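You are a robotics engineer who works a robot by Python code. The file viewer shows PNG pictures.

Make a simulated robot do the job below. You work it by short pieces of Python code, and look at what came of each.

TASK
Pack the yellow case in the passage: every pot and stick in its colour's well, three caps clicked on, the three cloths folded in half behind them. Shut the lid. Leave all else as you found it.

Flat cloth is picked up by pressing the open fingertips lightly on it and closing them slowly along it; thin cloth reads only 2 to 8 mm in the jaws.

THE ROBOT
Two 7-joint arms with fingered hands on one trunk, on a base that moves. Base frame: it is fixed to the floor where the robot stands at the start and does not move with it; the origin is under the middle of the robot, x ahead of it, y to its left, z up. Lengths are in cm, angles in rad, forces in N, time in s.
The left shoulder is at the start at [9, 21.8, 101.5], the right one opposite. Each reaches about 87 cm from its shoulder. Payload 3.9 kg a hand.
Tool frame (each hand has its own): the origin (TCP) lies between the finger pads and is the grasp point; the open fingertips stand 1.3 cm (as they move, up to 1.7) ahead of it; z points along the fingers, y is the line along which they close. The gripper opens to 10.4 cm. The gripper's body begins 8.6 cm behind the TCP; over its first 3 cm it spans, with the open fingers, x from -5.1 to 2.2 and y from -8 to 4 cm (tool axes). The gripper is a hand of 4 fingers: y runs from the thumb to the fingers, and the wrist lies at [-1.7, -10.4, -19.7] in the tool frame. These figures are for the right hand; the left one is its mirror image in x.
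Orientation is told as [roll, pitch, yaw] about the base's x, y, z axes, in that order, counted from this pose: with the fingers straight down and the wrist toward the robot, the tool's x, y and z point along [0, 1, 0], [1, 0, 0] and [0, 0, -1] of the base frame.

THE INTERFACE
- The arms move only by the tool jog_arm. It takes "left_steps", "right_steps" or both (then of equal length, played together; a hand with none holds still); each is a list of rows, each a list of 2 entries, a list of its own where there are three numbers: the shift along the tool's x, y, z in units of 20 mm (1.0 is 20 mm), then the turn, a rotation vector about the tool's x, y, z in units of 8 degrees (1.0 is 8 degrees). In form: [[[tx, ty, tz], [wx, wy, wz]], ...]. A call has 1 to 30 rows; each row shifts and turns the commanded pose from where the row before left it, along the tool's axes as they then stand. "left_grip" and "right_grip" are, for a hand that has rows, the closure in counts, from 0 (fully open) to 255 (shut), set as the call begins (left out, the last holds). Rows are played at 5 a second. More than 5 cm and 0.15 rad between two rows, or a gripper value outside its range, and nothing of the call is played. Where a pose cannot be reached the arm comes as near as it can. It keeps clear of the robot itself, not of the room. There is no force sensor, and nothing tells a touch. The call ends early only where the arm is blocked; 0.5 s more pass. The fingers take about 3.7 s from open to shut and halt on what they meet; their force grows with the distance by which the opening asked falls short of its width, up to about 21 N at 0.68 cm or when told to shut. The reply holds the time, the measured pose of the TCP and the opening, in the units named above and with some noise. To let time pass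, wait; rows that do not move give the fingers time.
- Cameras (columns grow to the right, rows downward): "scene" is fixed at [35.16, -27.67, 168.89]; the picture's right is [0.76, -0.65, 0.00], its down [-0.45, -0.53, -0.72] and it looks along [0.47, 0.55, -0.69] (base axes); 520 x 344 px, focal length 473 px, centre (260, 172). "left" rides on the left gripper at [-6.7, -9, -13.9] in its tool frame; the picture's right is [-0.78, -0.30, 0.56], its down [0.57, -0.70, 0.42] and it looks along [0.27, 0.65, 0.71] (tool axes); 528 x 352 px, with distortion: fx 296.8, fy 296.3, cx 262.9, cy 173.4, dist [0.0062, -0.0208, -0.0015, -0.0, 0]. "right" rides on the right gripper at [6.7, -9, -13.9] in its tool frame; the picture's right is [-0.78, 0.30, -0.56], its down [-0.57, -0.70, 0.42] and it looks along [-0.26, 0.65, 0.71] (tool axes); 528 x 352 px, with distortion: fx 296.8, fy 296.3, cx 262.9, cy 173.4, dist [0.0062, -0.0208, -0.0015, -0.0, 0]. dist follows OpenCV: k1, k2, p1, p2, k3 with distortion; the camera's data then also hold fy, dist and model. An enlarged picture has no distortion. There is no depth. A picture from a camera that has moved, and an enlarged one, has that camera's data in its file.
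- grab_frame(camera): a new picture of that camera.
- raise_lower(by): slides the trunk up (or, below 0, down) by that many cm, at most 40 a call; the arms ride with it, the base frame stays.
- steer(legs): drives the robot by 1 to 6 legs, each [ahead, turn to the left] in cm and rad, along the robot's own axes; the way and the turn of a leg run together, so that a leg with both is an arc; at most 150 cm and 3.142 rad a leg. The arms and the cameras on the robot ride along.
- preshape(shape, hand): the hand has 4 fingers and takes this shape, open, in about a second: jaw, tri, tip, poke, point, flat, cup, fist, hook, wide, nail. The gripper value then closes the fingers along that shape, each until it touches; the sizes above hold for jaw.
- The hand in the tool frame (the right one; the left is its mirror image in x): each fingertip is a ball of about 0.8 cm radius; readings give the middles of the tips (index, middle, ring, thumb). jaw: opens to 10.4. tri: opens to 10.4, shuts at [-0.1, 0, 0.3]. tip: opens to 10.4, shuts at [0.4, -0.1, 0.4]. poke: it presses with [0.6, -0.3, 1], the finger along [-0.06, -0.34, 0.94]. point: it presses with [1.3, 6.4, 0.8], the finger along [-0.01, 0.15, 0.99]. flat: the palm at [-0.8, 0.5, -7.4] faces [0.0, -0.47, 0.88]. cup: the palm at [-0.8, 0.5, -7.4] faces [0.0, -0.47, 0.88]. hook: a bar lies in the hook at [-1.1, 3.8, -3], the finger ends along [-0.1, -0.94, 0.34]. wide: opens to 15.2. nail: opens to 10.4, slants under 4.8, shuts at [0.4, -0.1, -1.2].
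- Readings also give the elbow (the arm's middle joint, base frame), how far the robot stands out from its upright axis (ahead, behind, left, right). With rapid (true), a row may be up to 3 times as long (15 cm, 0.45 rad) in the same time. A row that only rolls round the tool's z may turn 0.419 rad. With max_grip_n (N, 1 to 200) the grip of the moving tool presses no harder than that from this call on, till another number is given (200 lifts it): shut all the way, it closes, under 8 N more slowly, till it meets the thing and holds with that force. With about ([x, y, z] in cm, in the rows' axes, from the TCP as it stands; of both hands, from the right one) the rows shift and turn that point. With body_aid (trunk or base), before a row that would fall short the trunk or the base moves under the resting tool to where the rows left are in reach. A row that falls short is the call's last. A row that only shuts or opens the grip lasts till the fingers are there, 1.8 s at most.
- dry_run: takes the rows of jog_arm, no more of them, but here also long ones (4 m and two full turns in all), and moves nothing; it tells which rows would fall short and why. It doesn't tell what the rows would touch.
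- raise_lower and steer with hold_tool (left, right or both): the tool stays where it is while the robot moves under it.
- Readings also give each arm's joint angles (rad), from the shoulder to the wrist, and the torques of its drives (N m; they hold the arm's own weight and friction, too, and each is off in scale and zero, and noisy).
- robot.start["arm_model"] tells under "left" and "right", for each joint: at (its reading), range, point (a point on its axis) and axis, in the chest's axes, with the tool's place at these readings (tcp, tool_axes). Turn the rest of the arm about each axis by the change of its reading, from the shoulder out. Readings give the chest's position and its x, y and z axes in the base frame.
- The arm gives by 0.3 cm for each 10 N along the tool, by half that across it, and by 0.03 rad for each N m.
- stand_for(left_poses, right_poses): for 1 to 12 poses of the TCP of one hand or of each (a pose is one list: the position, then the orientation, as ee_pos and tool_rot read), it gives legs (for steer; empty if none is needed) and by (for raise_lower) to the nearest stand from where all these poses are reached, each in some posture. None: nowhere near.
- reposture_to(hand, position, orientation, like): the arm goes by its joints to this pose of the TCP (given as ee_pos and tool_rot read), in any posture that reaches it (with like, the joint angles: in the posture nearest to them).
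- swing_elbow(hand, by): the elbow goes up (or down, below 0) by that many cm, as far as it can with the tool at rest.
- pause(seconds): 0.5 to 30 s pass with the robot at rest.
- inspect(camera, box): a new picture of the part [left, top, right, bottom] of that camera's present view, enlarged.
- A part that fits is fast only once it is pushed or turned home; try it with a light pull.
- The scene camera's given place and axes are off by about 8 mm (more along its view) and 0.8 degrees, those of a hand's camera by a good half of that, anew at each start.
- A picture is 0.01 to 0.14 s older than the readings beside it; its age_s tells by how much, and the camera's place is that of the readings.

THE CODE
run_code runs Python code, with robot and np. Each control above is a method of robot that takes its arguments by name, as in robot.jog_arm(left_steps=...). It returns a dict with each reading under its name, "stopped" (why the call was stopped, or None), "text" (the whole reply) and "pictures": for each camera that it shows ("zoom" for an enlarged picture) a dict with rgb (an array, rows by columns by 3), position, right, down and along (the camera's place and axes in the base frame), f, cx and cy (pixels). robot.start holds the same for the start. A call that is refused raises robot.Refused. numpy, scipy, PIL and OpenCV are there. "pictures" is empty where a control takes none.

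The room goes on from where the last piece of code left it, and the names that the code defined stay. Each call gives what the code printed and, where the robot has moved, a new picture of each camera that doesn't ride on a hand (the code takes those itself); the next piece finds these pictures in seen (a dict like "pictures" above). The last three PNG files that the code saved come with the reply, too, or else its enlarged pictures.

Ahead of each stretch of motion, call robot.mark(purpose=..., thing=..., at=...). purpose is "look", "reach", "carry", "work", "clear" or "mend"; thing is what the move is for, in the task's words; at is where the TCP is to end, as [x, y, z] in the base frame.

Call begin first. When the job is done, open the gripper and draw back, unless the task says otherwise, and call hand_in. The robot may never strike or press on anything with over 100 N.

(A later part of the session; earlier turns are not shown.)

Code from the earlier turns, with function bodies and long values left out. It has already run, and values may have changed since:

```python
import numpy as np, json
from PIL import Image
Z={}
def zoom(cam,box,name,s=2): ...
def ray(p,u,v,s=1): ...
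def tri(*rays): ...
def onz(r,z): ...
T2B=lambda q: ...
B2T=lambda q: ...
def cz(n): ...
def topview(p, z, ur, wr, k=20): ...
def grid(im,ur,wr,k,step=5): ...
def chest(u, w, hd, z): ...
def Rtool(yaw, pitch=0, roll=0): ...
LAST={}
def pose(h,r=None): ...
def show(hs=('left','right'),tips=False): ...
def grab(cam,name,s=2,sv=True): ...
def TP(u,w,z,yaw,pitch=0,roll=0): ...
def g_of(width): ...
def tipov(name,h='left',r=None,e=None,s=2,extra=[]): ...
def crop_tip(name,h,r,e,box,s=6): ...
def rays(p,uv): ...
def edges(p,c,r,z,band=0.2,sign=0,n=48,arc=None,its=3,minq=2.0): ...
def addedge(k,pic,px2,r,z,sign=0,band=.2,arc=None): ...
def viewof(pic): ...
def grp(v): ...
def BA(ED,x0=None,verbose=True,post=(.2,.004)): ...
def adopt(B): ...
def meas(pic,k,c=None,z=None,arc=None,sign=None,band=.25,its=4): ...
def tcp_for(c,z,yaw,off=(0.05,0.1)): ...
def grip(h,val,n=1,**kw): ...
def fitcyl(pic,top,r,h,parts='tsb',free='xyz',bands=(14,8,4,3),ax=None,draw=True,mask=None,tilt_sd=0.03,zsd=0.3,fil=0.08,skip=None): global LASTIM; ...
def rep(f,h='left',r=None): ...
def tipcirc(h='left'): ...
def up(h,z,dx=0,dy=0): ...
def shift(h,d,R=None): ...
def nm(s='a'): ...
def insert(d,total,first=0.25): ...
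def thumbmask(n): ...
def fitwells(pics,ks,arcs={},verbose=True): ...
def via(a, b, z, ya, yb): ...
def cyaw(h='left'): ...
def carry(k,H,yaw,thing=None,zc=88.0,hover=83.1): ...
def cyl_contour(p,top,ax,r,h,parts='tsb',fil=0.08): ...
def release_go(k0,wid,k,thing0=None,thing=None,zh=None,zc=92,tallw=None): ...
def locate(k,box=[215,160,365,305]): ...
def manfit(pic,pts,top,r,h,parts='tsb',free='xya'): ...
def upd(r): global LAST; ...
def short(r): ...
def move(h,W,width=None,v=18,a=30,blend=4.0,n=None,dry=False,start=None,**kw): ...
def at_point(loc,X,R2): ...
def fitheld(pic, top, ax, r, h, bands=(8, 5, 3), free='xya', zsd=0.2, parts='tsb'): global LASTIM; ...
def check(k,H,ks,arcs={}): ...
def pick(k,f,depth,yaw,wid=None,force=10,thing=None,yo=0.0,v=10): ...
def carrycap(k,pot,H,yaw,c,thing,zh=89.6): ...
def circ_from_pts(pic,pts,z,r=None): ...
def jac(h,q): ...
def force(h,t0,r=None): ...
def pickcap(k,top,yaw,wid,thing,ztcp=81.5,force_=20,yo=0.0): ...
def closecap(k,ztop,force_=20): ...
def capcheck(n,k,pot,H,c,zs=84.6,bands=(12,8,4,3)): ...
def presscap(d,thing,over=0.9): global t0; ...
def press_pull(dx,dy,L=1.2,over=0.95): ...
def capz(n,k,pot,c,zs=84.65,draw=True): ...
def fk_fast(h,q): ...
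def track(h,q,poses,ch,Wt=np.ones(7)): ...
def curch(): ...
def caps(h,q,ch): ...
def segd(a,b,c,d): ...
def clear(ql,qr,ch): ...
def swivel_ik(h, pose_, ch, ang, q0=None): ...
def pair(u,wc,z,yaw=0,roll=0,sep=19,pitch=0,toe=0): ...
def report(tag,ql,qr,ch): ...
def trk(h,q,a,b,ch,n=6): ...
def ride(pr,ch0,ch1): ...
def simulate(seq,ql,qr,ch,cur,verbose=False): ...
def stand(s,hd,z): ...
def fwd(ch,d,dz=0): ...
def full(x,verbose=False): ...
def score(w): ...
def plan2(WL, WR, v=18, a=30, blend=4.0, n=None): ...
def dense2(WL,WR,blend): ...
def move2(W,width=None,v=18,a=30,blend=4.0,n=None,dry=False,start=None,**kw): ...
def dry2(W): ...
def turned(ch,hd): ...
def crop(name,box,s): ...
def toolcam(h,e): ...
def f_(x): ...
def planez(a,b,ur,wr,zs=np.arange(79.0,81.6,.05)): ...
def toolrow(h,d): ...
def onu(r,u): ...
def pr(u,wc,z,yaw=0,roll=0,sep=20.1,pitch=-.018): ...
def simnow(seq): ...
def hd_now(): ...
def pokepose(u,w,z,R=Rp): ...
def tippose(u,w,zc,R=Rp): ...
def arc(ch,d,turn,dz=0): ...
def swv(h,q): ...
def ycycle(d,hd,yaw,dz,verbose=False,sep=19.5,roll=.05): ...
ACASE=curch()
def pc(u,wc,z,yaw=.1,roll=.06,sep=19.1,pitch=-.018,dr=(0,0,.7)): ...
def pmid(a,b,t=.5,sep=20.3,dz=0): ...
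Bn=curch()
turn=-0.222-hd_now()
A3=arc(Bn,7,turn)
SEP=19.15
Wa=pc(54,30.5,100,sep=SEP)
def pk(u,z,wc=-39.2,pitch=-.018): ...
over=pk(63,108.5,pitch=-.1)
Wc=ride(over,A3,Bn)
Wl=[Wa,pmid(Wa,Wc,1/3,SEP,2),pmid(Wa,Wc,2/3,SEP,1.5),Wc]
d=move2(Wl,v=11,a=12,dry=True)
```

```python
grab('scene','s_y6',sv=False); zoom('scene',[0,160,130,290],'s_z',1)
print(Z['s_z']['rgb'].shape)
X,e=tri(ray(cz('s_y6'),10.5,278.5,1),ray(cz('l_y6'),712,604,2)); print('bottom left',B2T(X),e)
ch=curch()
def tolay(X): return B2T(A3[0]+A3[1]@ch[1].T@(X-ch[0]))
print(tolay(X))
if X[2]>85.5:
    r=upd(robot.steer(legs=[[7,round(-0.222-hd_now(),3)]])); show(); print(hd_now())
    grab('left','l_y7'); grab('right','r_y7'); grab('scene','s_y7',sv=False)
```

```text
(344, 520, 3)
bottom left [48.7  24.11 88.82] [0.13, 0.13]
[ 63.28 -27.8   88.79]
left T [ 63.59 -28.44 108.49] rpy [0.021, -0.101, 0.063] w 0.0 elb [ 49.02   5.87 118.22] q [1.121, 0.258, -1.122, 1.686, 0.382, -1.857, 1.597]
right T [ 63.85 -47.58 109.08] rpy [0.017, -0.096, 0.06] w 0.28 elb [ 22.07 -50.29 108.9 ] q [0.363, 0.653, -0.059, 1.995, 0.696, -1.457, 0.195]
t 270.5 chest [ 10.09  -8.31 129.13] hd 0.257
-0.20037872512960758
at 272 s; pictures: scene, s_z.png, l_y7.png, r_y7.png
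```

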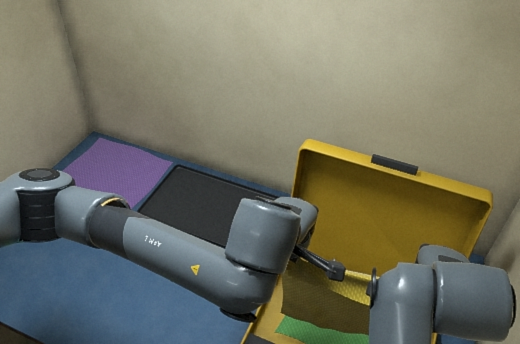

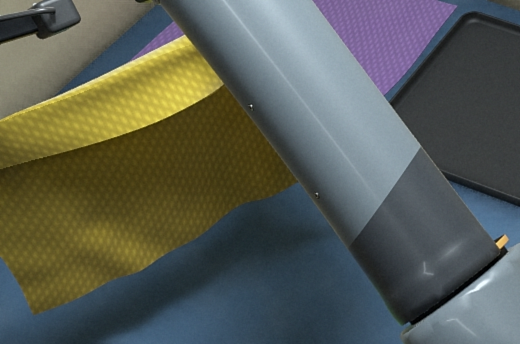

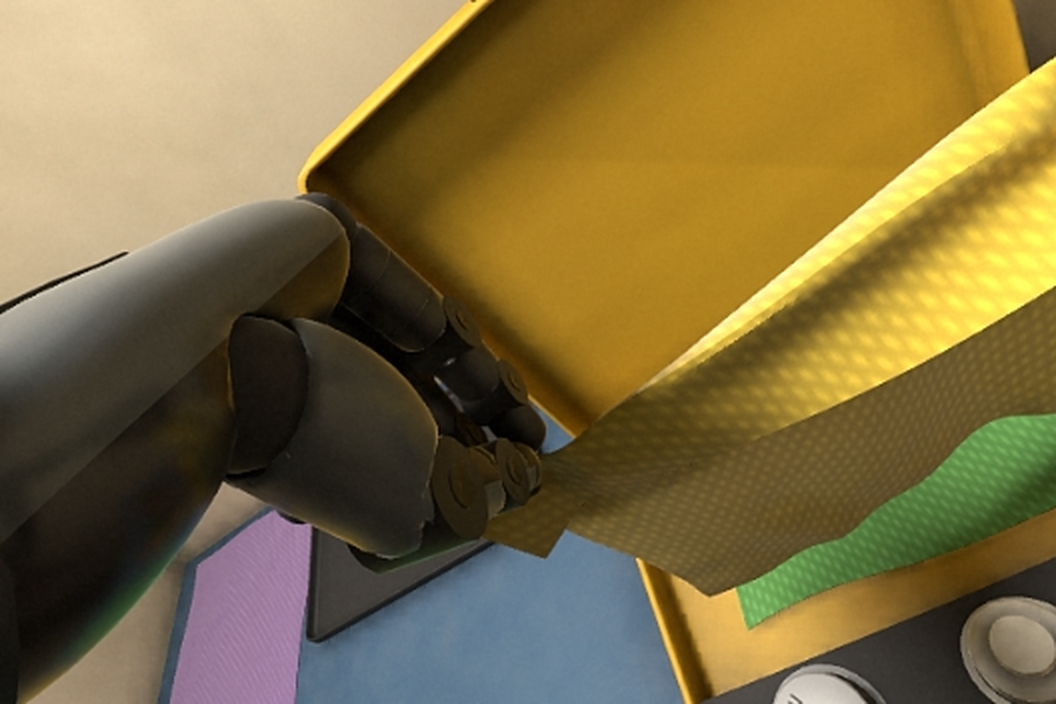

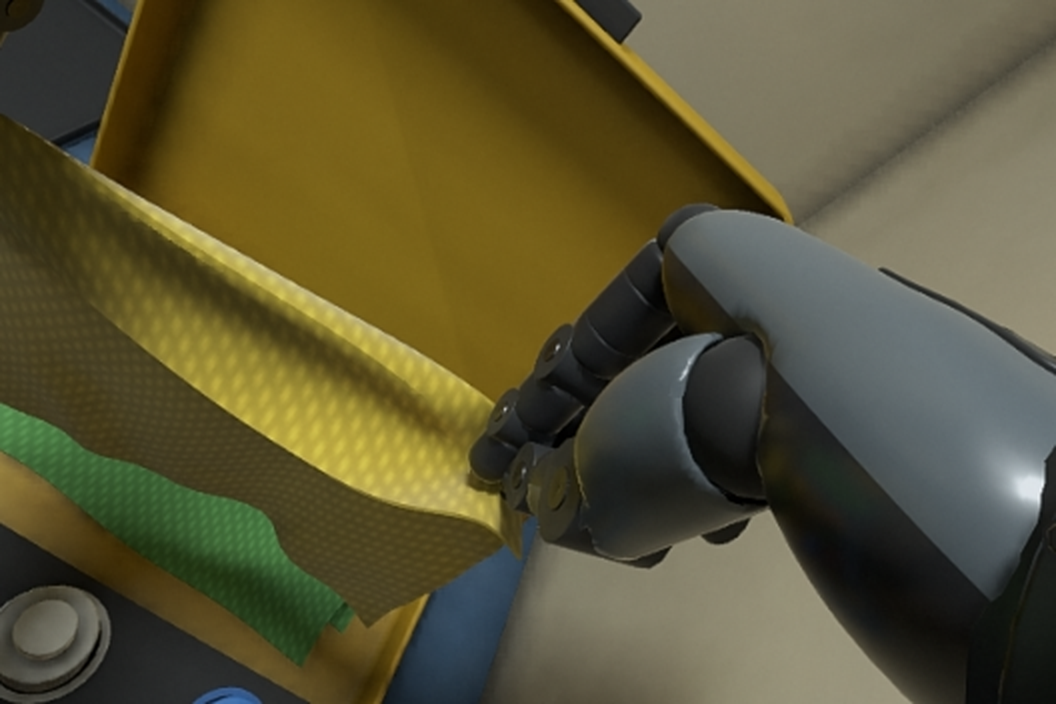

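```python
for n,z,pts in [('l_y7',88.6,[(709,597),(780,568),(855,532),(930,478),(985,422),(1050,413)]),('r_y7',89.3,[(365,627),(290,560),(265,512),(200,492),(90,455),(5,405)])]:
    print(n,[B2T(onz(ray(cz(n),*uv,2),z))[:2].round(1).tolist() for uv in pts])
ur,wr=(52,80),(-58,-19)
A_=grid(topview(cz('l_y7'),82.3,ur,wr,16),ur,wr,16);Bq=grid(topview(cz('r_y7'),83.0,ur,wr,16),ur,wr,16)
Image.fromarray(np.hstack([A_,Bq])).save('tv.png')
zoom('scene',[250,250,400,344],'s_z',2)
```

```text
l_y7 [[64.1, -26.6], [63.9, -30.7], [64.0, -34.7], [64.7, -39.0], [66.0, -42.4], [65.0, -44.7]]
r_y7 [[64.7, -51.1], [65.6, -45.7], [67.0, -43.1], [66.1, -39.9], [64.8, -34.8], [64.6, -30.5]]
at 272 s; pictures: tv.png, s_z.png
```

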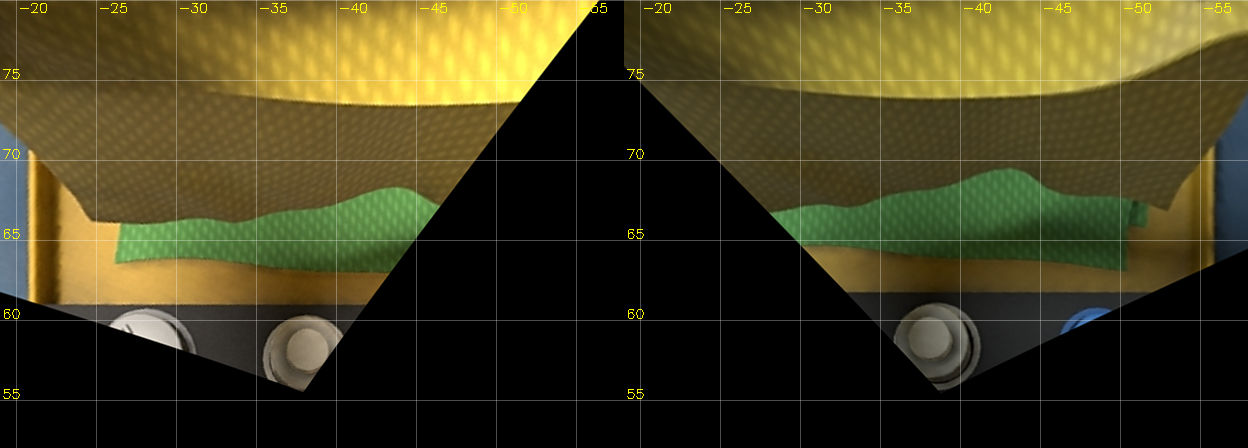

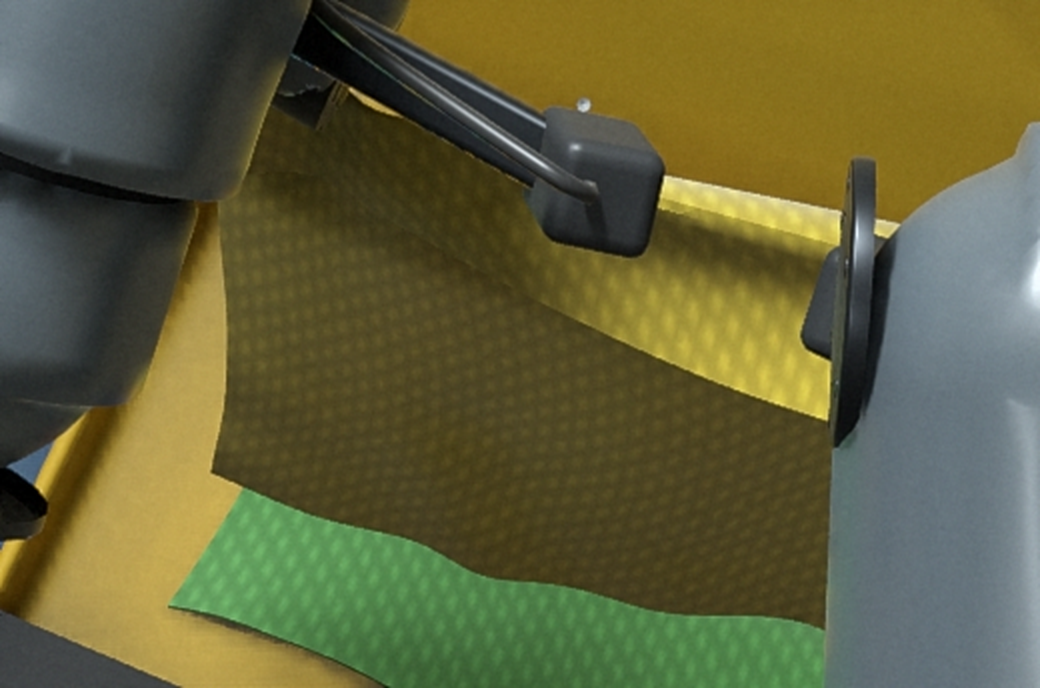

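```python
WC=-37.9
Wp=[pk(61.7,103.5,WC),pk(61.6,101.0,WC),pk(65.5,97.8,WC),pk(72.8,91.3,WC)]
simnow([('a',Wp[0]),('d',Wp[3]),('e',pk(66,83.5,WC))])
d=move2(Wp,v=7,a=10,blend=1.2,dry=True); print(d['text'][:30])
if d['text'].startswith('every'):
    r=move2(Wp[:3],v=6,a=10,blend=1.2); show()
    grab('left','l_y8'); grab('right','r_y8')
    ur,wr=(56,80),(-58,-19)
    A_=grid(topview(cz('l_y8'),80.8,ur,wr,16),ur,wr,16);Bq=grid(topview(cz('r_y8'),81.5,ur,wr,16),ur,wr,16)
    Image.fromarray(np.hstack([A_,Bq])).save('tv.png')
```

```text
a        wallL=30.2 wallR=6.3 arms=1.5 low=100.1 bodyL=5.4 bodyR=9.2 jl=0.16 jr=0.51 err=-0.0 
        L [ 1.04  0.26 -1.16  1.69  0.39 -1.8   1.61] [ 48.   7. 116.] R [ 0.27  0.64 -0.09  2.    0.66 -1.45  0.2 ] [ 20. -50. 108.] tcp [ 62. -28. 104.] [ 62. -47. 104.]
d        wallL=30.2 wallR=8.5 arms=1.5 low=100.8 bodyL=4.5 bodyR=7.8 jl=0.28 jr=0.60 err=-0.0 
        L [ 1.05  0.15 -1.27  1.1   0.39 -1.3   1.54] [ 47.   4. 115.] R [ 0.51  0.49 -0.3   1.37  0.57 -1.07  0.09] [ 27. -46. 108.] tcp [ 73. -28.  91.] [ 73. -47.  92.]
e        wallL=30.1 wallR=8.5 arms=1.5 low=94.5 bodyL=4.2 bodyR=8.0 jl=0.52 jr=0.89 err=-0.0 
        L [ 0.91  0.12 -1.39  1.14  0.25 -1.29  1.7 ] [ 44.   5. 111.] R [ 0.26  0.49 -0.3   1.49  0.52 -0.94  0.08] [ 21. -46. 105.] tcp [ 66. -28.  84.] [ 66. -47.  84.]
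every row is in reach
left fin
left T [ 65.52 -28.27  97.81] rpy [0.018, -0.021, 0.042] w 0.0 elb [ 47.44   6.76 115.12] q [1.011, 0.246, -1.215, 1.51, 0.354, -1.614, 1.599]
right T [ 65.52 -47.41  98.59] rpy [0.023, -0.018, 0.042] w 0.28 elb [ 21.53 -48.46 107.21] q [0.323, 0.588, -0.187, 1.796, 0.602, -1.288, 0.161]
t 275.2 chest [ 10.09  -8.25 129.18] hd 0.257
at 276 s; pictures: scene, l_y8.png, r_y8.png, tv.png
```

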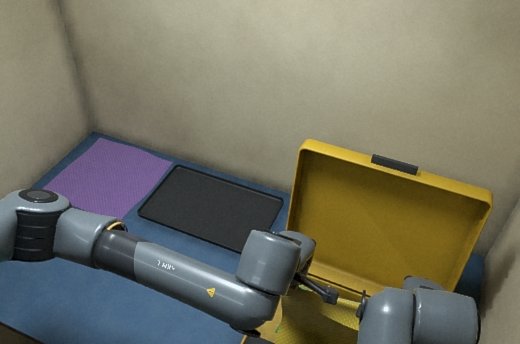

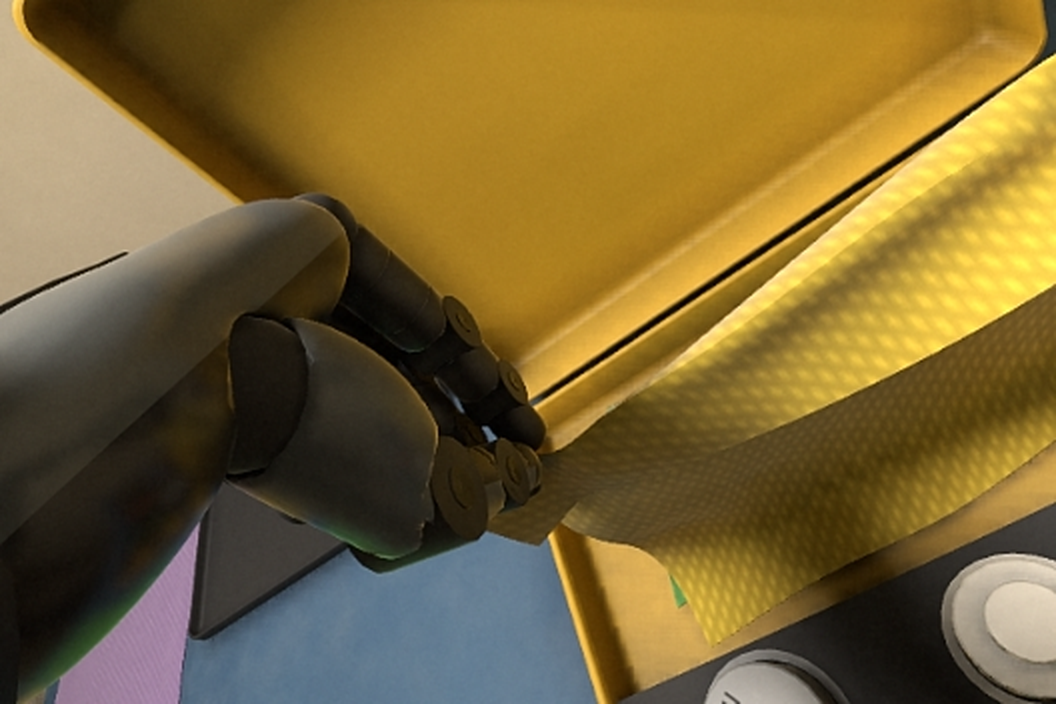

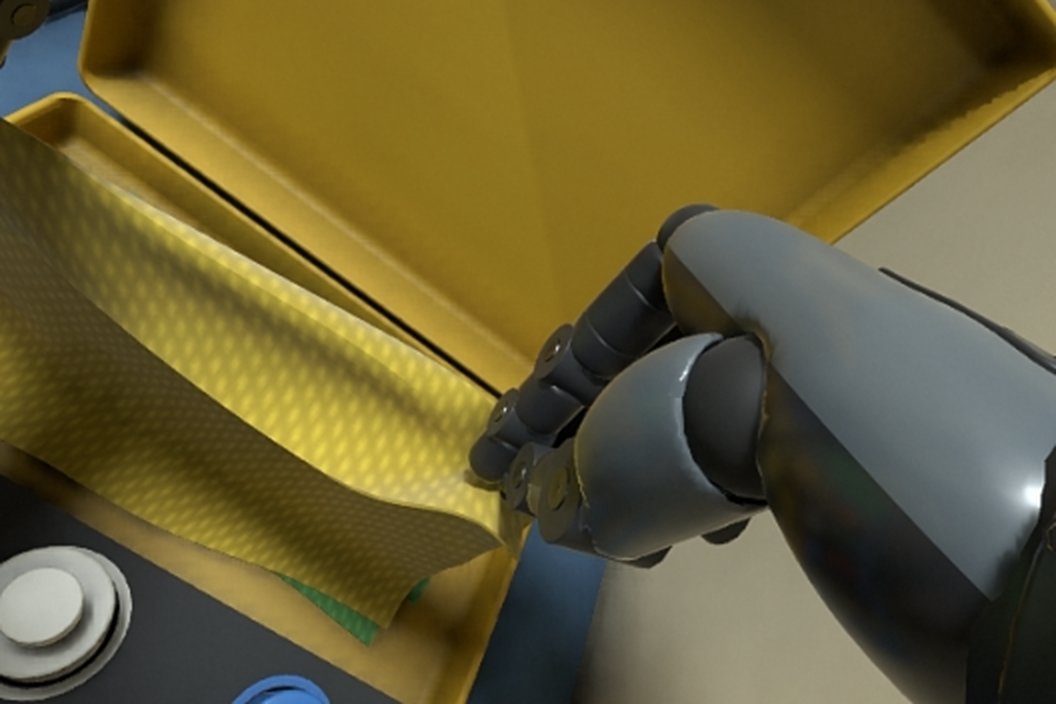

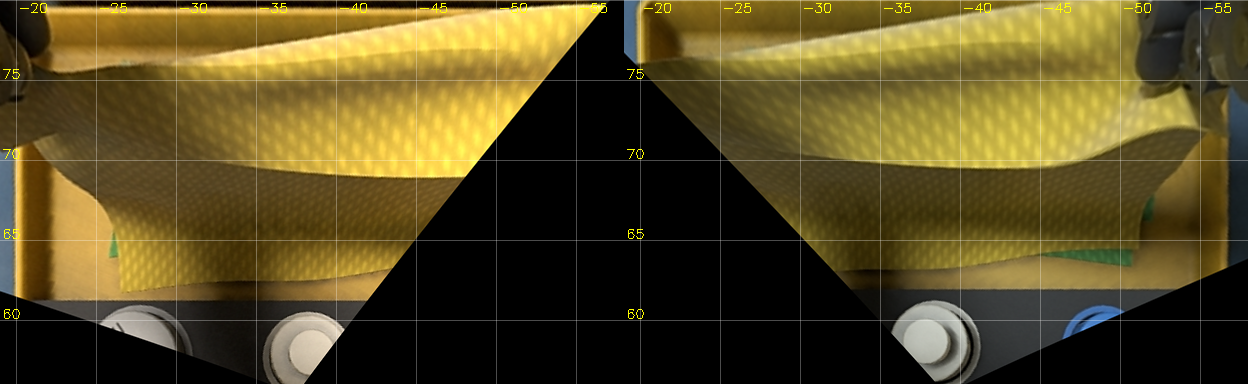

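```python
robot.mark(purpose='work',thing='yellow cloth',at=[float(x) for x in T2B([66.5,WC,84])])
def pk2(ul,ur_,z,wc=None,pitch=-.018):
    wc=WC if wc is None else wc
    a,b=pk(ul,z,wc,pitch); return (a,(b[0]+T2B([ur_-ul,0,0]),b[1]))
r=move2([pk2(72.6,73.2,91.3),pk2(68.6,69.6,87.2)],v=6,a=10,blend=1.5); show()
grab('left','l_y9'); grab('right','r_y9')
ur,wr=(56,80),(-58,-19)
A_=grid(topview(cz('l_y9'),81.0,ur,wr,16),ur,wr,16);Bq=grid(topview(cz('r_y9'),81.7,ur,wr,16),ur,wr,16)
Image.fromarray(np.hstack([A_,Bq])).save('tv.png')
```

```text
left T [ 68.5  -28.35  87.19] rpy [0.021, -0.019, 0.038] w 0.0 elb [ 45.41   4.65 112.9 ] q [0.958, 0.145, -1.33, 1.164, 0.3, -1.323, 1.627]
right T [ 69.55 -47.49  87.83] rpy [0.014, -0.018, 0.035] w 0.28 elb [ 23.98 -45.91 106.29] q [0.386, 0.487, -0.302, 1.433, 0.532, -1.002, 0.091]
t 279.8 chest [ 10.09  -8.25 129.11] hd 0.256
at 280 s; pictures: scene, l_y9.png, r_y9.png, tv.png
```

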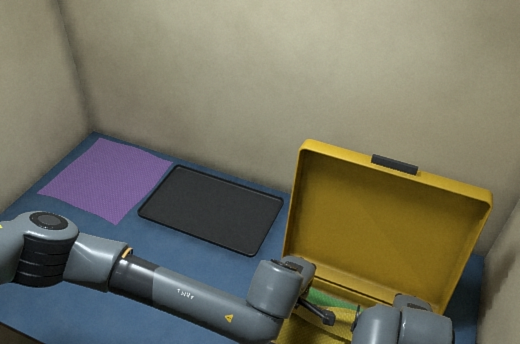

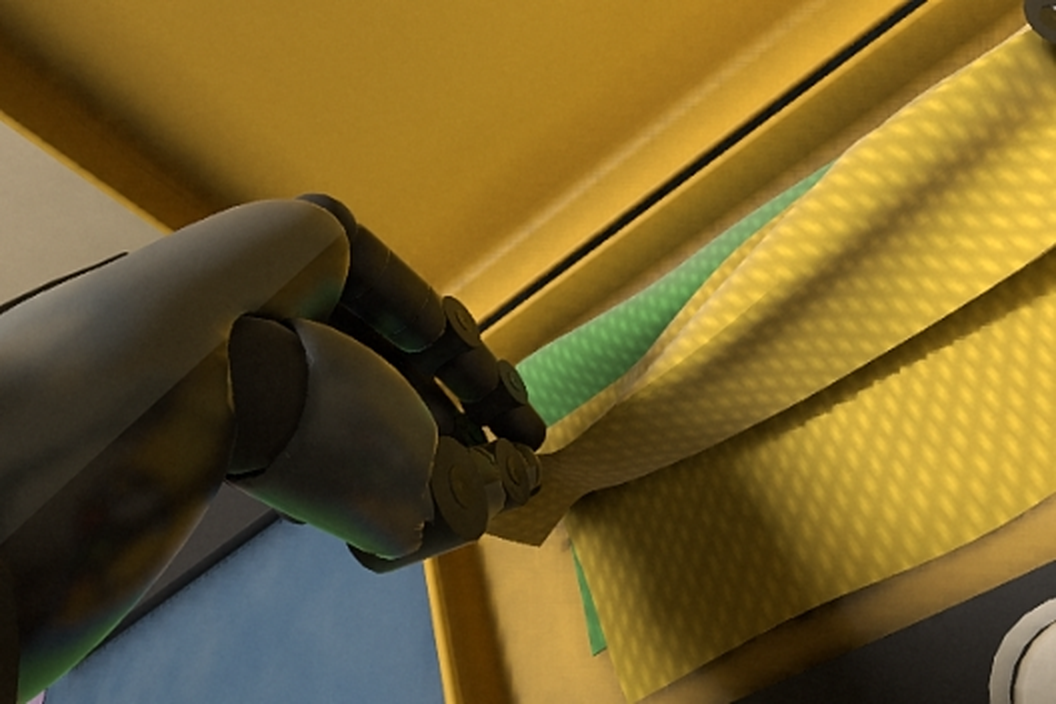

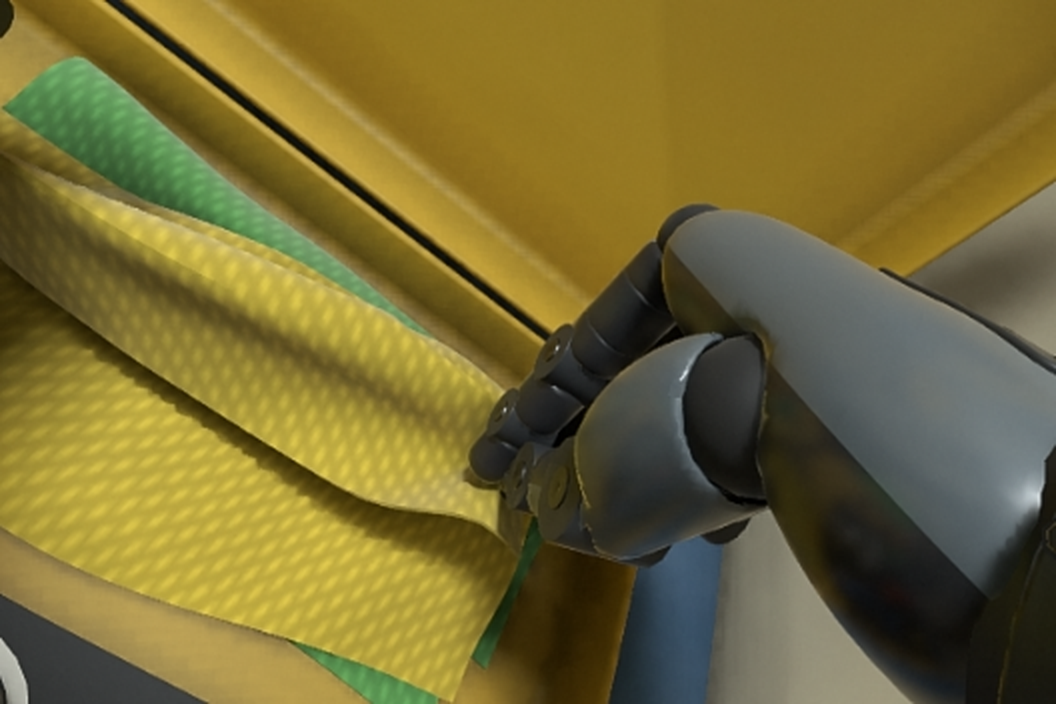

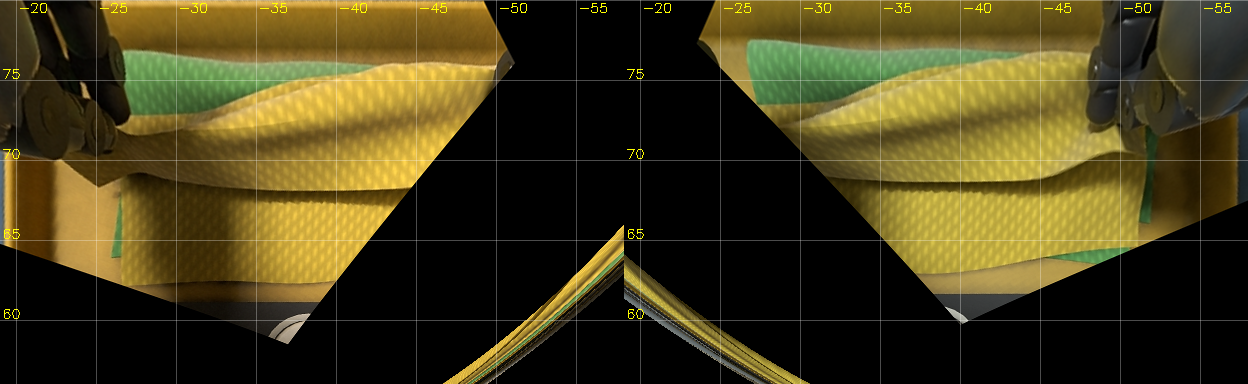

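```python
for n,uv,h in [('l_y9',(540,546),'left'),('r_y9',(519,553),'right')]:
    p=B2T(pose(h)[0])
    for z in (86,85,84,83,82): 
        x=B2T(onz(ray(cz(n),*uv,2),z+(0.7 if h=='right' else 0))); print(h,(x-p).round(1),round(np.linalg.norm(x-p),1))
# mid edge by epipolar intersection of the two edge curves
el=np.array([(583,495),(640,478),(700,452),(800,403),(900,346),(1000,281),(1050,248)],float)
er=np.array([(0,263),(60,308),(130,358),(200,403),(280,455),(340,488),(385,506),(450,514),(490,530)],float)
def dens(P,k=40): 
    t=np.linspace(0,len(P)-1,k*len(P)); return np.c_[np.interp(t,range(len(P)),P[:,0]),np.interp(t,range(len(P)),P[:,1])]
for z in (86,85,84,83):
    a=np.array([B2T(onz(ray(cz('l_y9'),*uv,2),z)) for uv in el]); b=np.array([B2T(onz(ray(cz('r_y9'),*uv,2),z+.7)) for uv in er])
    print(z,a[:,:2].round(1).tolist(),'\n  ',b[:,:2].round(1).tolist())
zoom('scene',[265,275,375,344],'s_z',2); zoom('left',[220,200,340,300],'l_z',2); zoom('right',[180,210,300,300],'r_z',2)
```

```text
left [-2.5  0.4 -1.2] 2.8
left [-2.1  1.  -2.2] 3.2
left [-1.6  1.5 -3.2] 3.9
left [-1.1  2.1 -4.2] 4.8
left [-0.7  2.6 -5.2] 5.9
right [-1.6 -1.6 -1.1] 2.6
right [-1.1 -2.1 -2.1] 3.2
right [-0.6 -2.6 -3.1] 4.1
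right [-0.1 -3.1 -4.1] 5.2
right [ 0.4 -3.6 -5.1] 6.3
86 [[66.7, -29.8], [66.2, -31.6], [66.0, -33.4], [65.8, -36.2], [65.7, -38.8], [65.9, -41.2], [65.9, -42.4]] 
   [[66.8, -34.0], [66.7, -35.6], [66.6, -37.5], [66.6, -39.4], [66.5, -41.7], [66.6, -43.5], [66.9, -44.8], [67.7, -46.6], [68.0, -47.9]]
85 [[67.2, -29.4], [66.7, -31.3], [66.5, -33.2], [66.2, -36.2], [66.2, -38.9], [66.3, -41.6], [66.4, -42.8]] 
   [[67.2, -33.5], [67.1, -35.3], [67.0, -37.3], [67.0, -39.3], [66.9, -41.7], [67.1, -43.6], [67.3, -45.0], [68.2, -46.9], [68.5, -48.3]]
84 [[67.7, -28.9], [67.2, -31.0], [66.9, -33.0], [66.7, -36.2], [66.7, -39.1], [66.8, -41.9], [66.9, -43.2]] 
   [[67.6, -33.1], [67.5, -34.9], [67.4, -37.0], [67.4, -39.2], [67.4, -41.8], [67.5, -43.7], [67.8, -45.2], [68.7, -47.2], [69.0, -48.8]]
83 [[68.2, -28.5], [67.7, -30.7], [67.4, -32.8], [67.1, -36.2], [67.1, -39.3], [67.3, -42.2], [67.3, -43.7]] 
   [[68.0, -32.6], [67.9, -34.5], [67.8, -36.8], [67.8, -39.0], [67.8, -41.8], [67.9, -43.9], [68.2, -45.4], [69.2, -47.6], [69.5, -49.2]]
at 280 s; pictures: s_z.png, l_z.png, r_z.png
```

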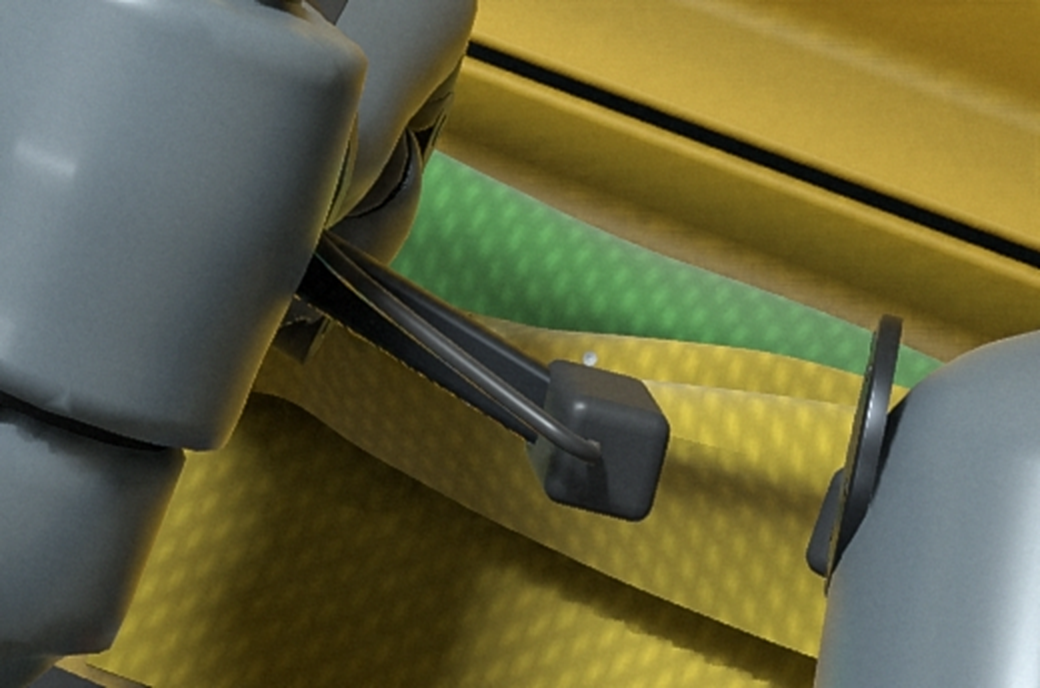

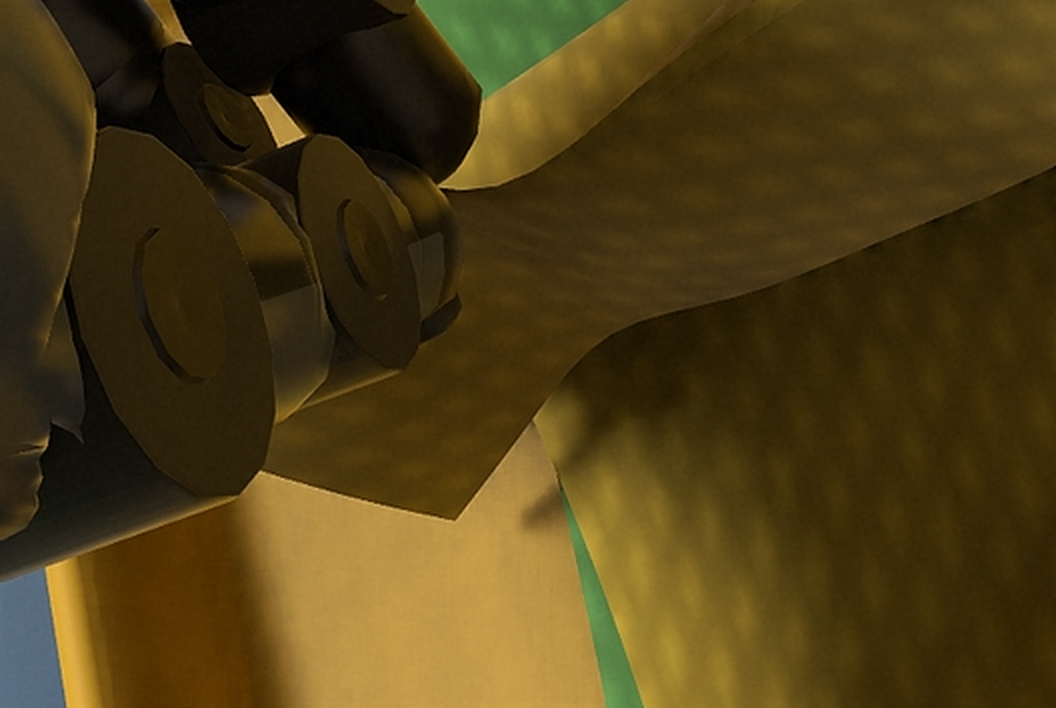

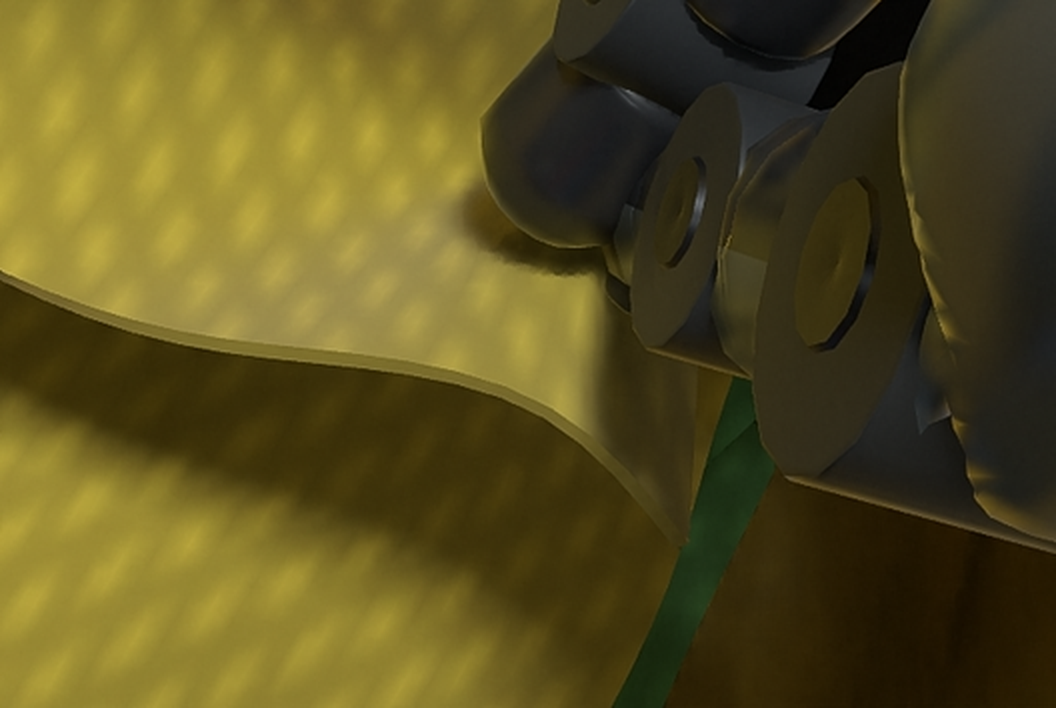

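```python
r=move2([pk2(64.3,65.7,86.9,-38.0),pk2(64.0,65.4,85.7,-38.0)],v=5,a=8,blend=0.8); show()
grab('left','l_ya'); grab('right','r_ya'); zoom('scene',[255,280,375,344],'s_z',2)
```

```text
left T [ 64.06 -28.4   85.67] rpy [0.021, -0.017, 0.039] w 0.0 elb [ 44.47   5.66 111.5 ] q [0.895, 0.157, -1.377, 1.274, 0.243, -1.391, 1.703]
right T [ 65.41 -47.63  86.38] rpy [0.021, -0.014, 0.044] w 0.28 elb [ 19.9  -46.35 105.18] q [0.248, 0.517, -0.279, 1.566, 0.534, -0.997, 0.084]
t 282.1 chest [ 10.07  -8.24 129.18] hd 0.256
at 282 s; pictures: scene, l_ya.png, r_ya.png, s_z.png
```

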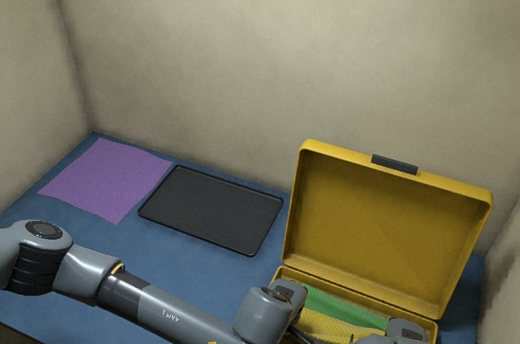

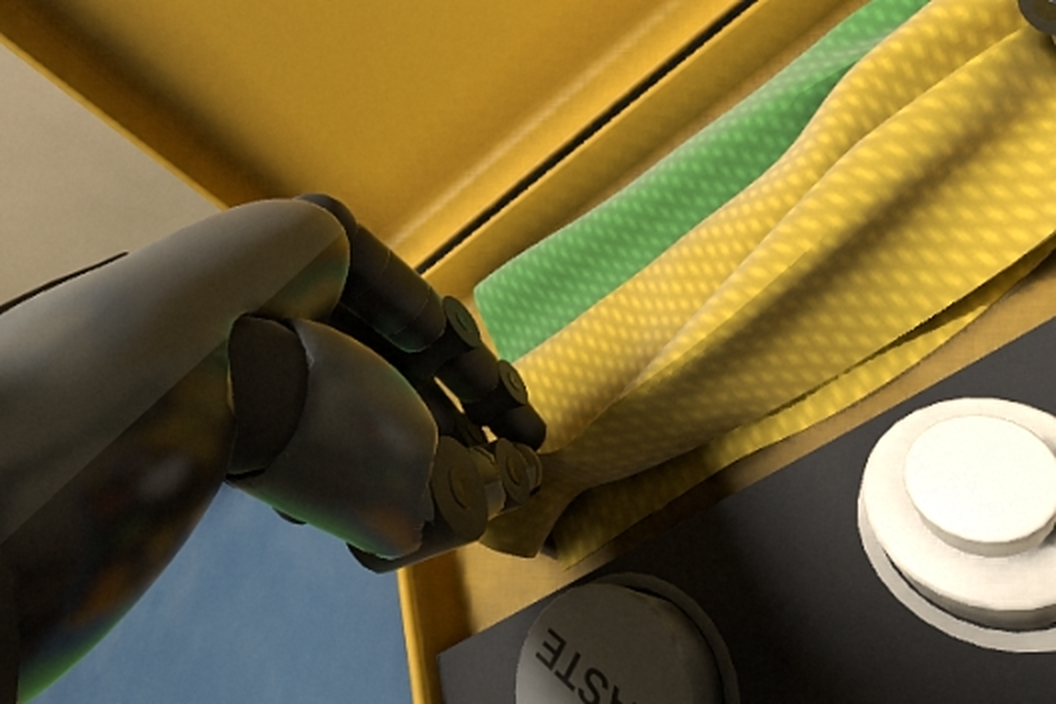

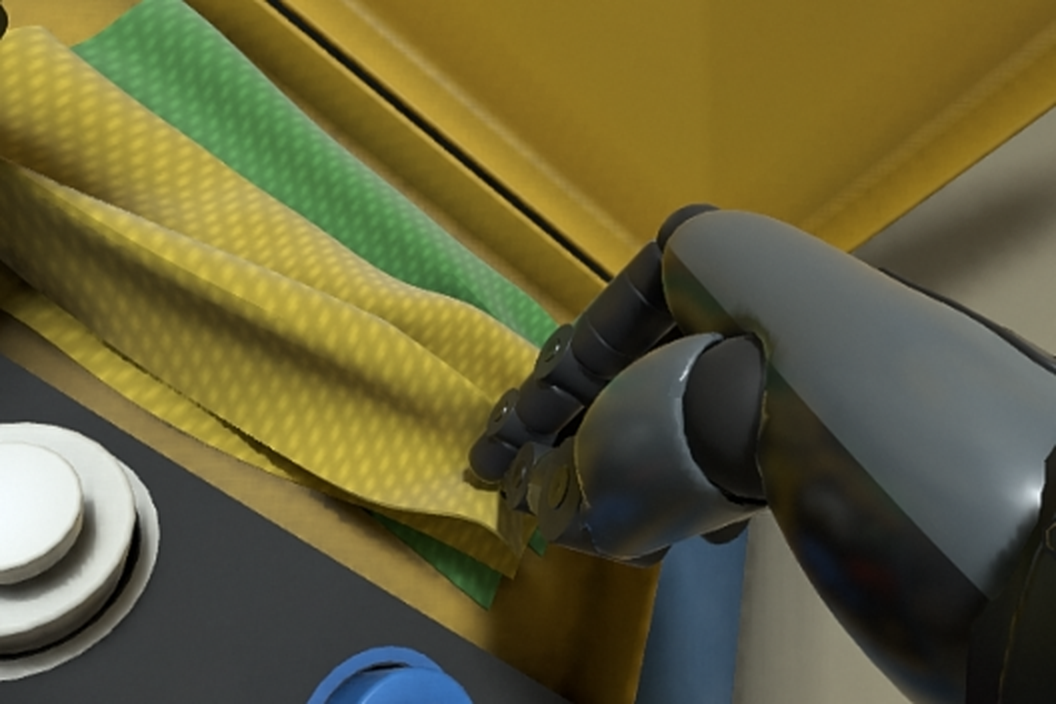

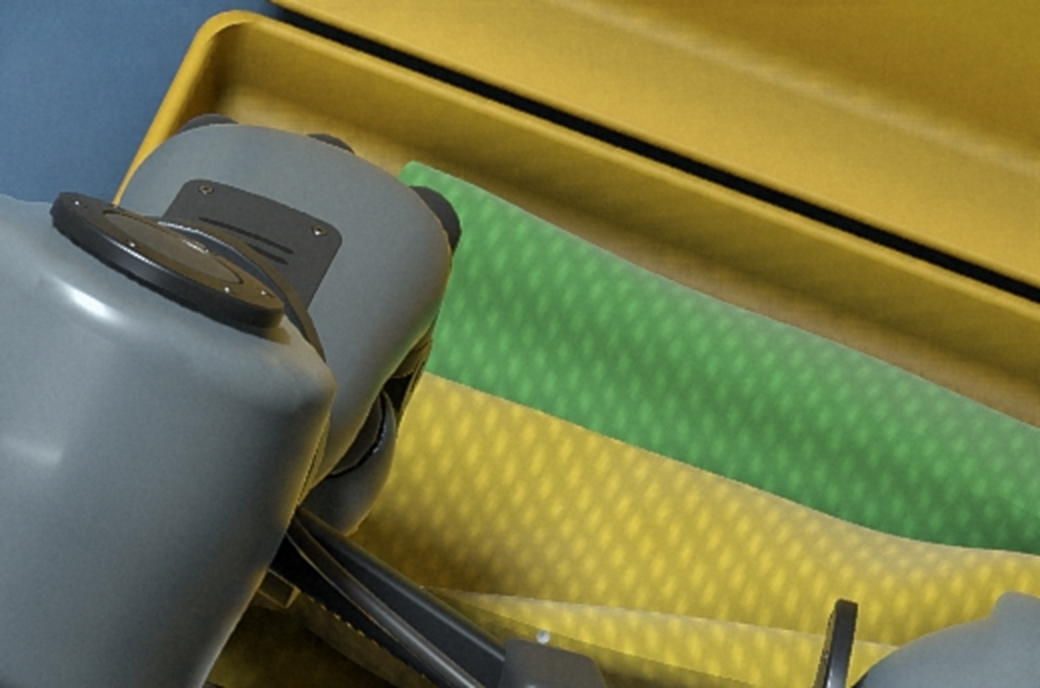

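```python
TL0,TR0=np.array(LAST['left_joint torques']),np.array(LAST['right_joint torques'])
r=move2([pk2(64.6,66.0,84.6,-38.0),pk2(66.4,67.8,83.6,-38.0)],v=3,a=6,blend=0.8); show()
print(force('left',TL0),force('right',TR0))
grab('left','l_yb'); grab('right','r_yb'); 
ur,wr=(56,80),(-58,-19)
A_=grid(topview(cz('l_yb'),82.0,ur,wr,16),ur,wr,16);Bq=grid(topview(cz('r_yb'),82.7,ur,wr,16),ur,wr,16)
Image.fromarray(np.hstack([A_,Bq])).save('tv.png')
```

```text
left T [ 66.32 -28.45  83.68] rpy [0.021, -0.017, 0.037] w 0.0 elb [ 44.16   4.37 111.51] q [0.908, 0.113, -1.384, 1.126, 0.253, -1.288, 1.686]
right T [ 67.75 -47.5   84.32] rpy [0.024, -0.022, 0.044] w 0.28 elb [ 22.32 -45.5  105.5 ] q [0.323, 0.478, -0.307, 1.415, 0.539, -0.923, 0.056]
t 284.2 chest [ 10.06  -8.25 129.18] hd 0.257
[-0.59  0.16  0.54] [ 0.77 -0.14 -1.26]
at 284 s; pictures: scene, l_yb.png, r_yb.png, tv.png
```

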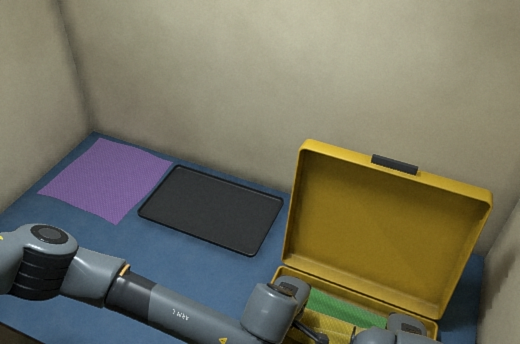

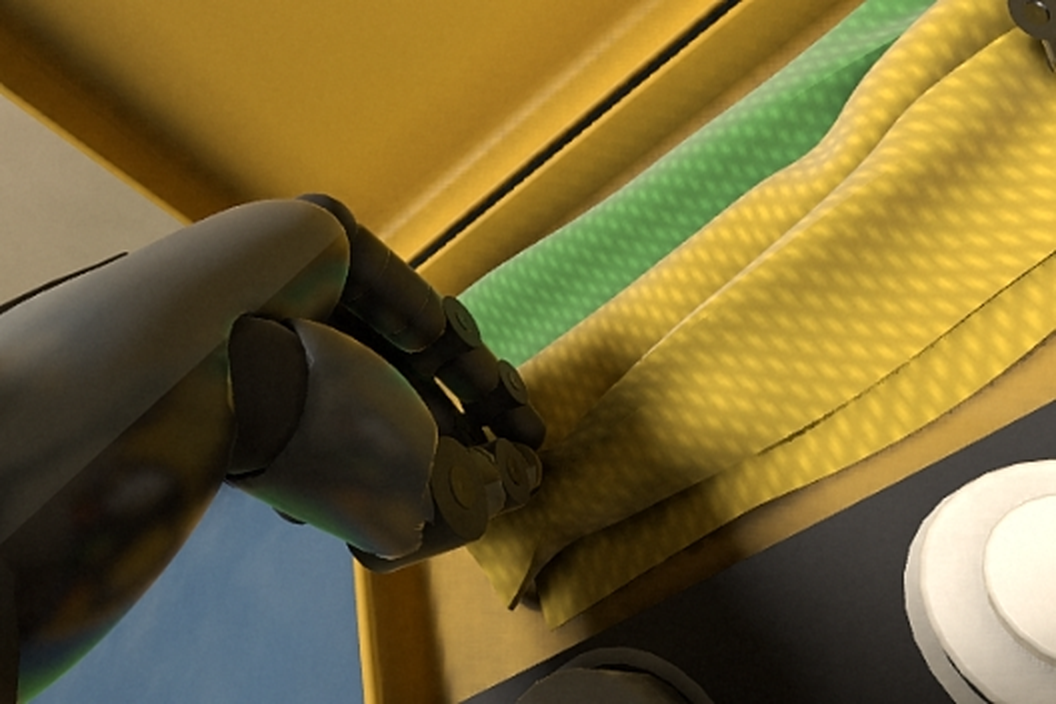

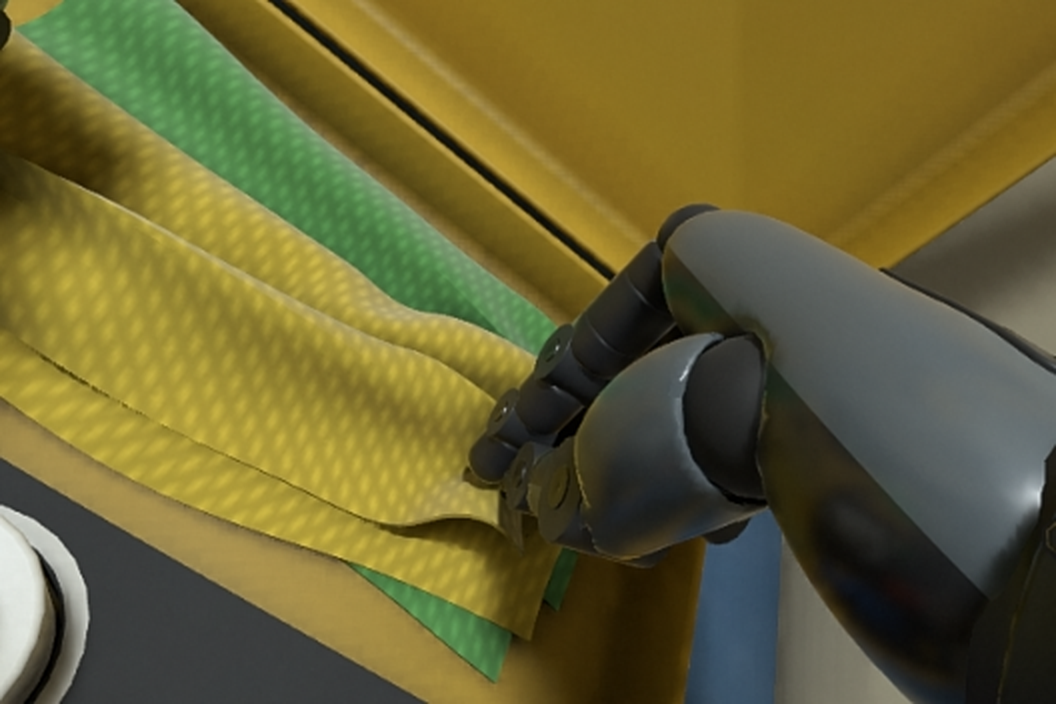

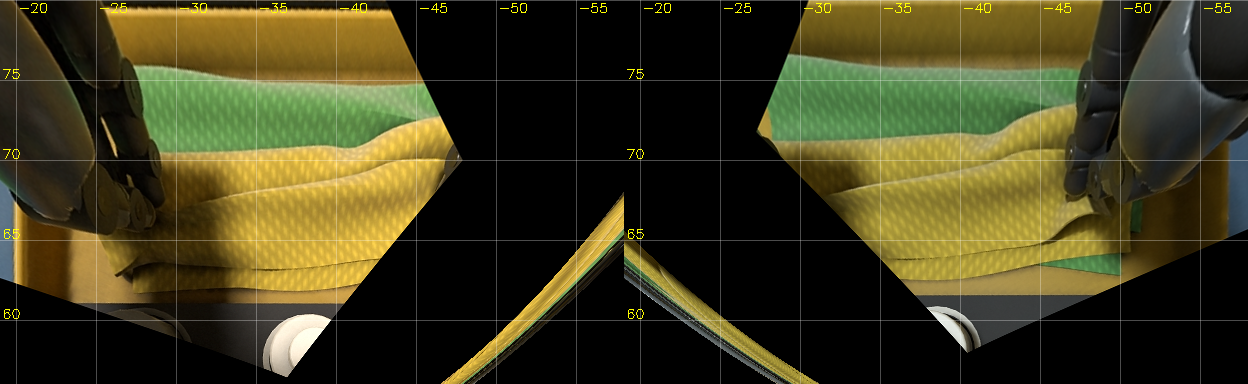

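```python
def thumbpose(h,u,zc,w,pitch,R0=None):
    R=Rtool(.02,pitch,0.0); t=np.array(LAST[h+'_fingertips'][3]); t[0]=0
    return (T2B([u,w,zc])-R@t,R)
Wt=(thumbpose('left',65.2,82.6,-28.4,-.12),thumbpose('right',66.8,83.3,-47.6,-.12))
r=move2([Wt],v=2,a=6); show(tips=True); print(force('left',TL0),force('right',TR0))
grab('left','l_yc'); grab('right','r_yc')
```

```text
left T [ 65.95 -28.36  82.64] rpy [-0.004, -0.113, 0.026] w 0.0 elb [ 43.62   5.08 110.6 ] q [0.871, 0.126, -1.442, 1.138, 0.122, -1.262, 1.784]
   tips [[-0.77, 0.52, 0.49], [1.04, -0.89, -0.1], [2.96, -0.39, -6.42], [-0.13, -0.73, 0.02]] tq [12.65, -0.69, 6.21, 4.99, -1.33, -0.21, -0.02]
right T [ 66.84 -47.66  83.28] rpy [-0.003, -0.122, 0.018] w 0.28 elb [ 19.56 -44.72 104.2 ] q [0.222, 0.456, -0.293, 1.471, 0.433, -0.792, 0.089]
   tips [[0.64, 0.14, 0.33], [-1.08, 1.7, 0.13], [-3.03, -0.45, -6.47], [-0.47, -0.02, -0.09]] tq [13.31, 8.01, 2.82, 11.08, -1.31, 0.67, -0.07]
t 286.4 chest [ 10.05  -8.24 129.18] hd 0.257
[ 0.61 -0.79  0.2 ] [ 1.58  0.53 -0.18]
at 286 s; pictures: scene, l_yc.png, r_yc.png
```

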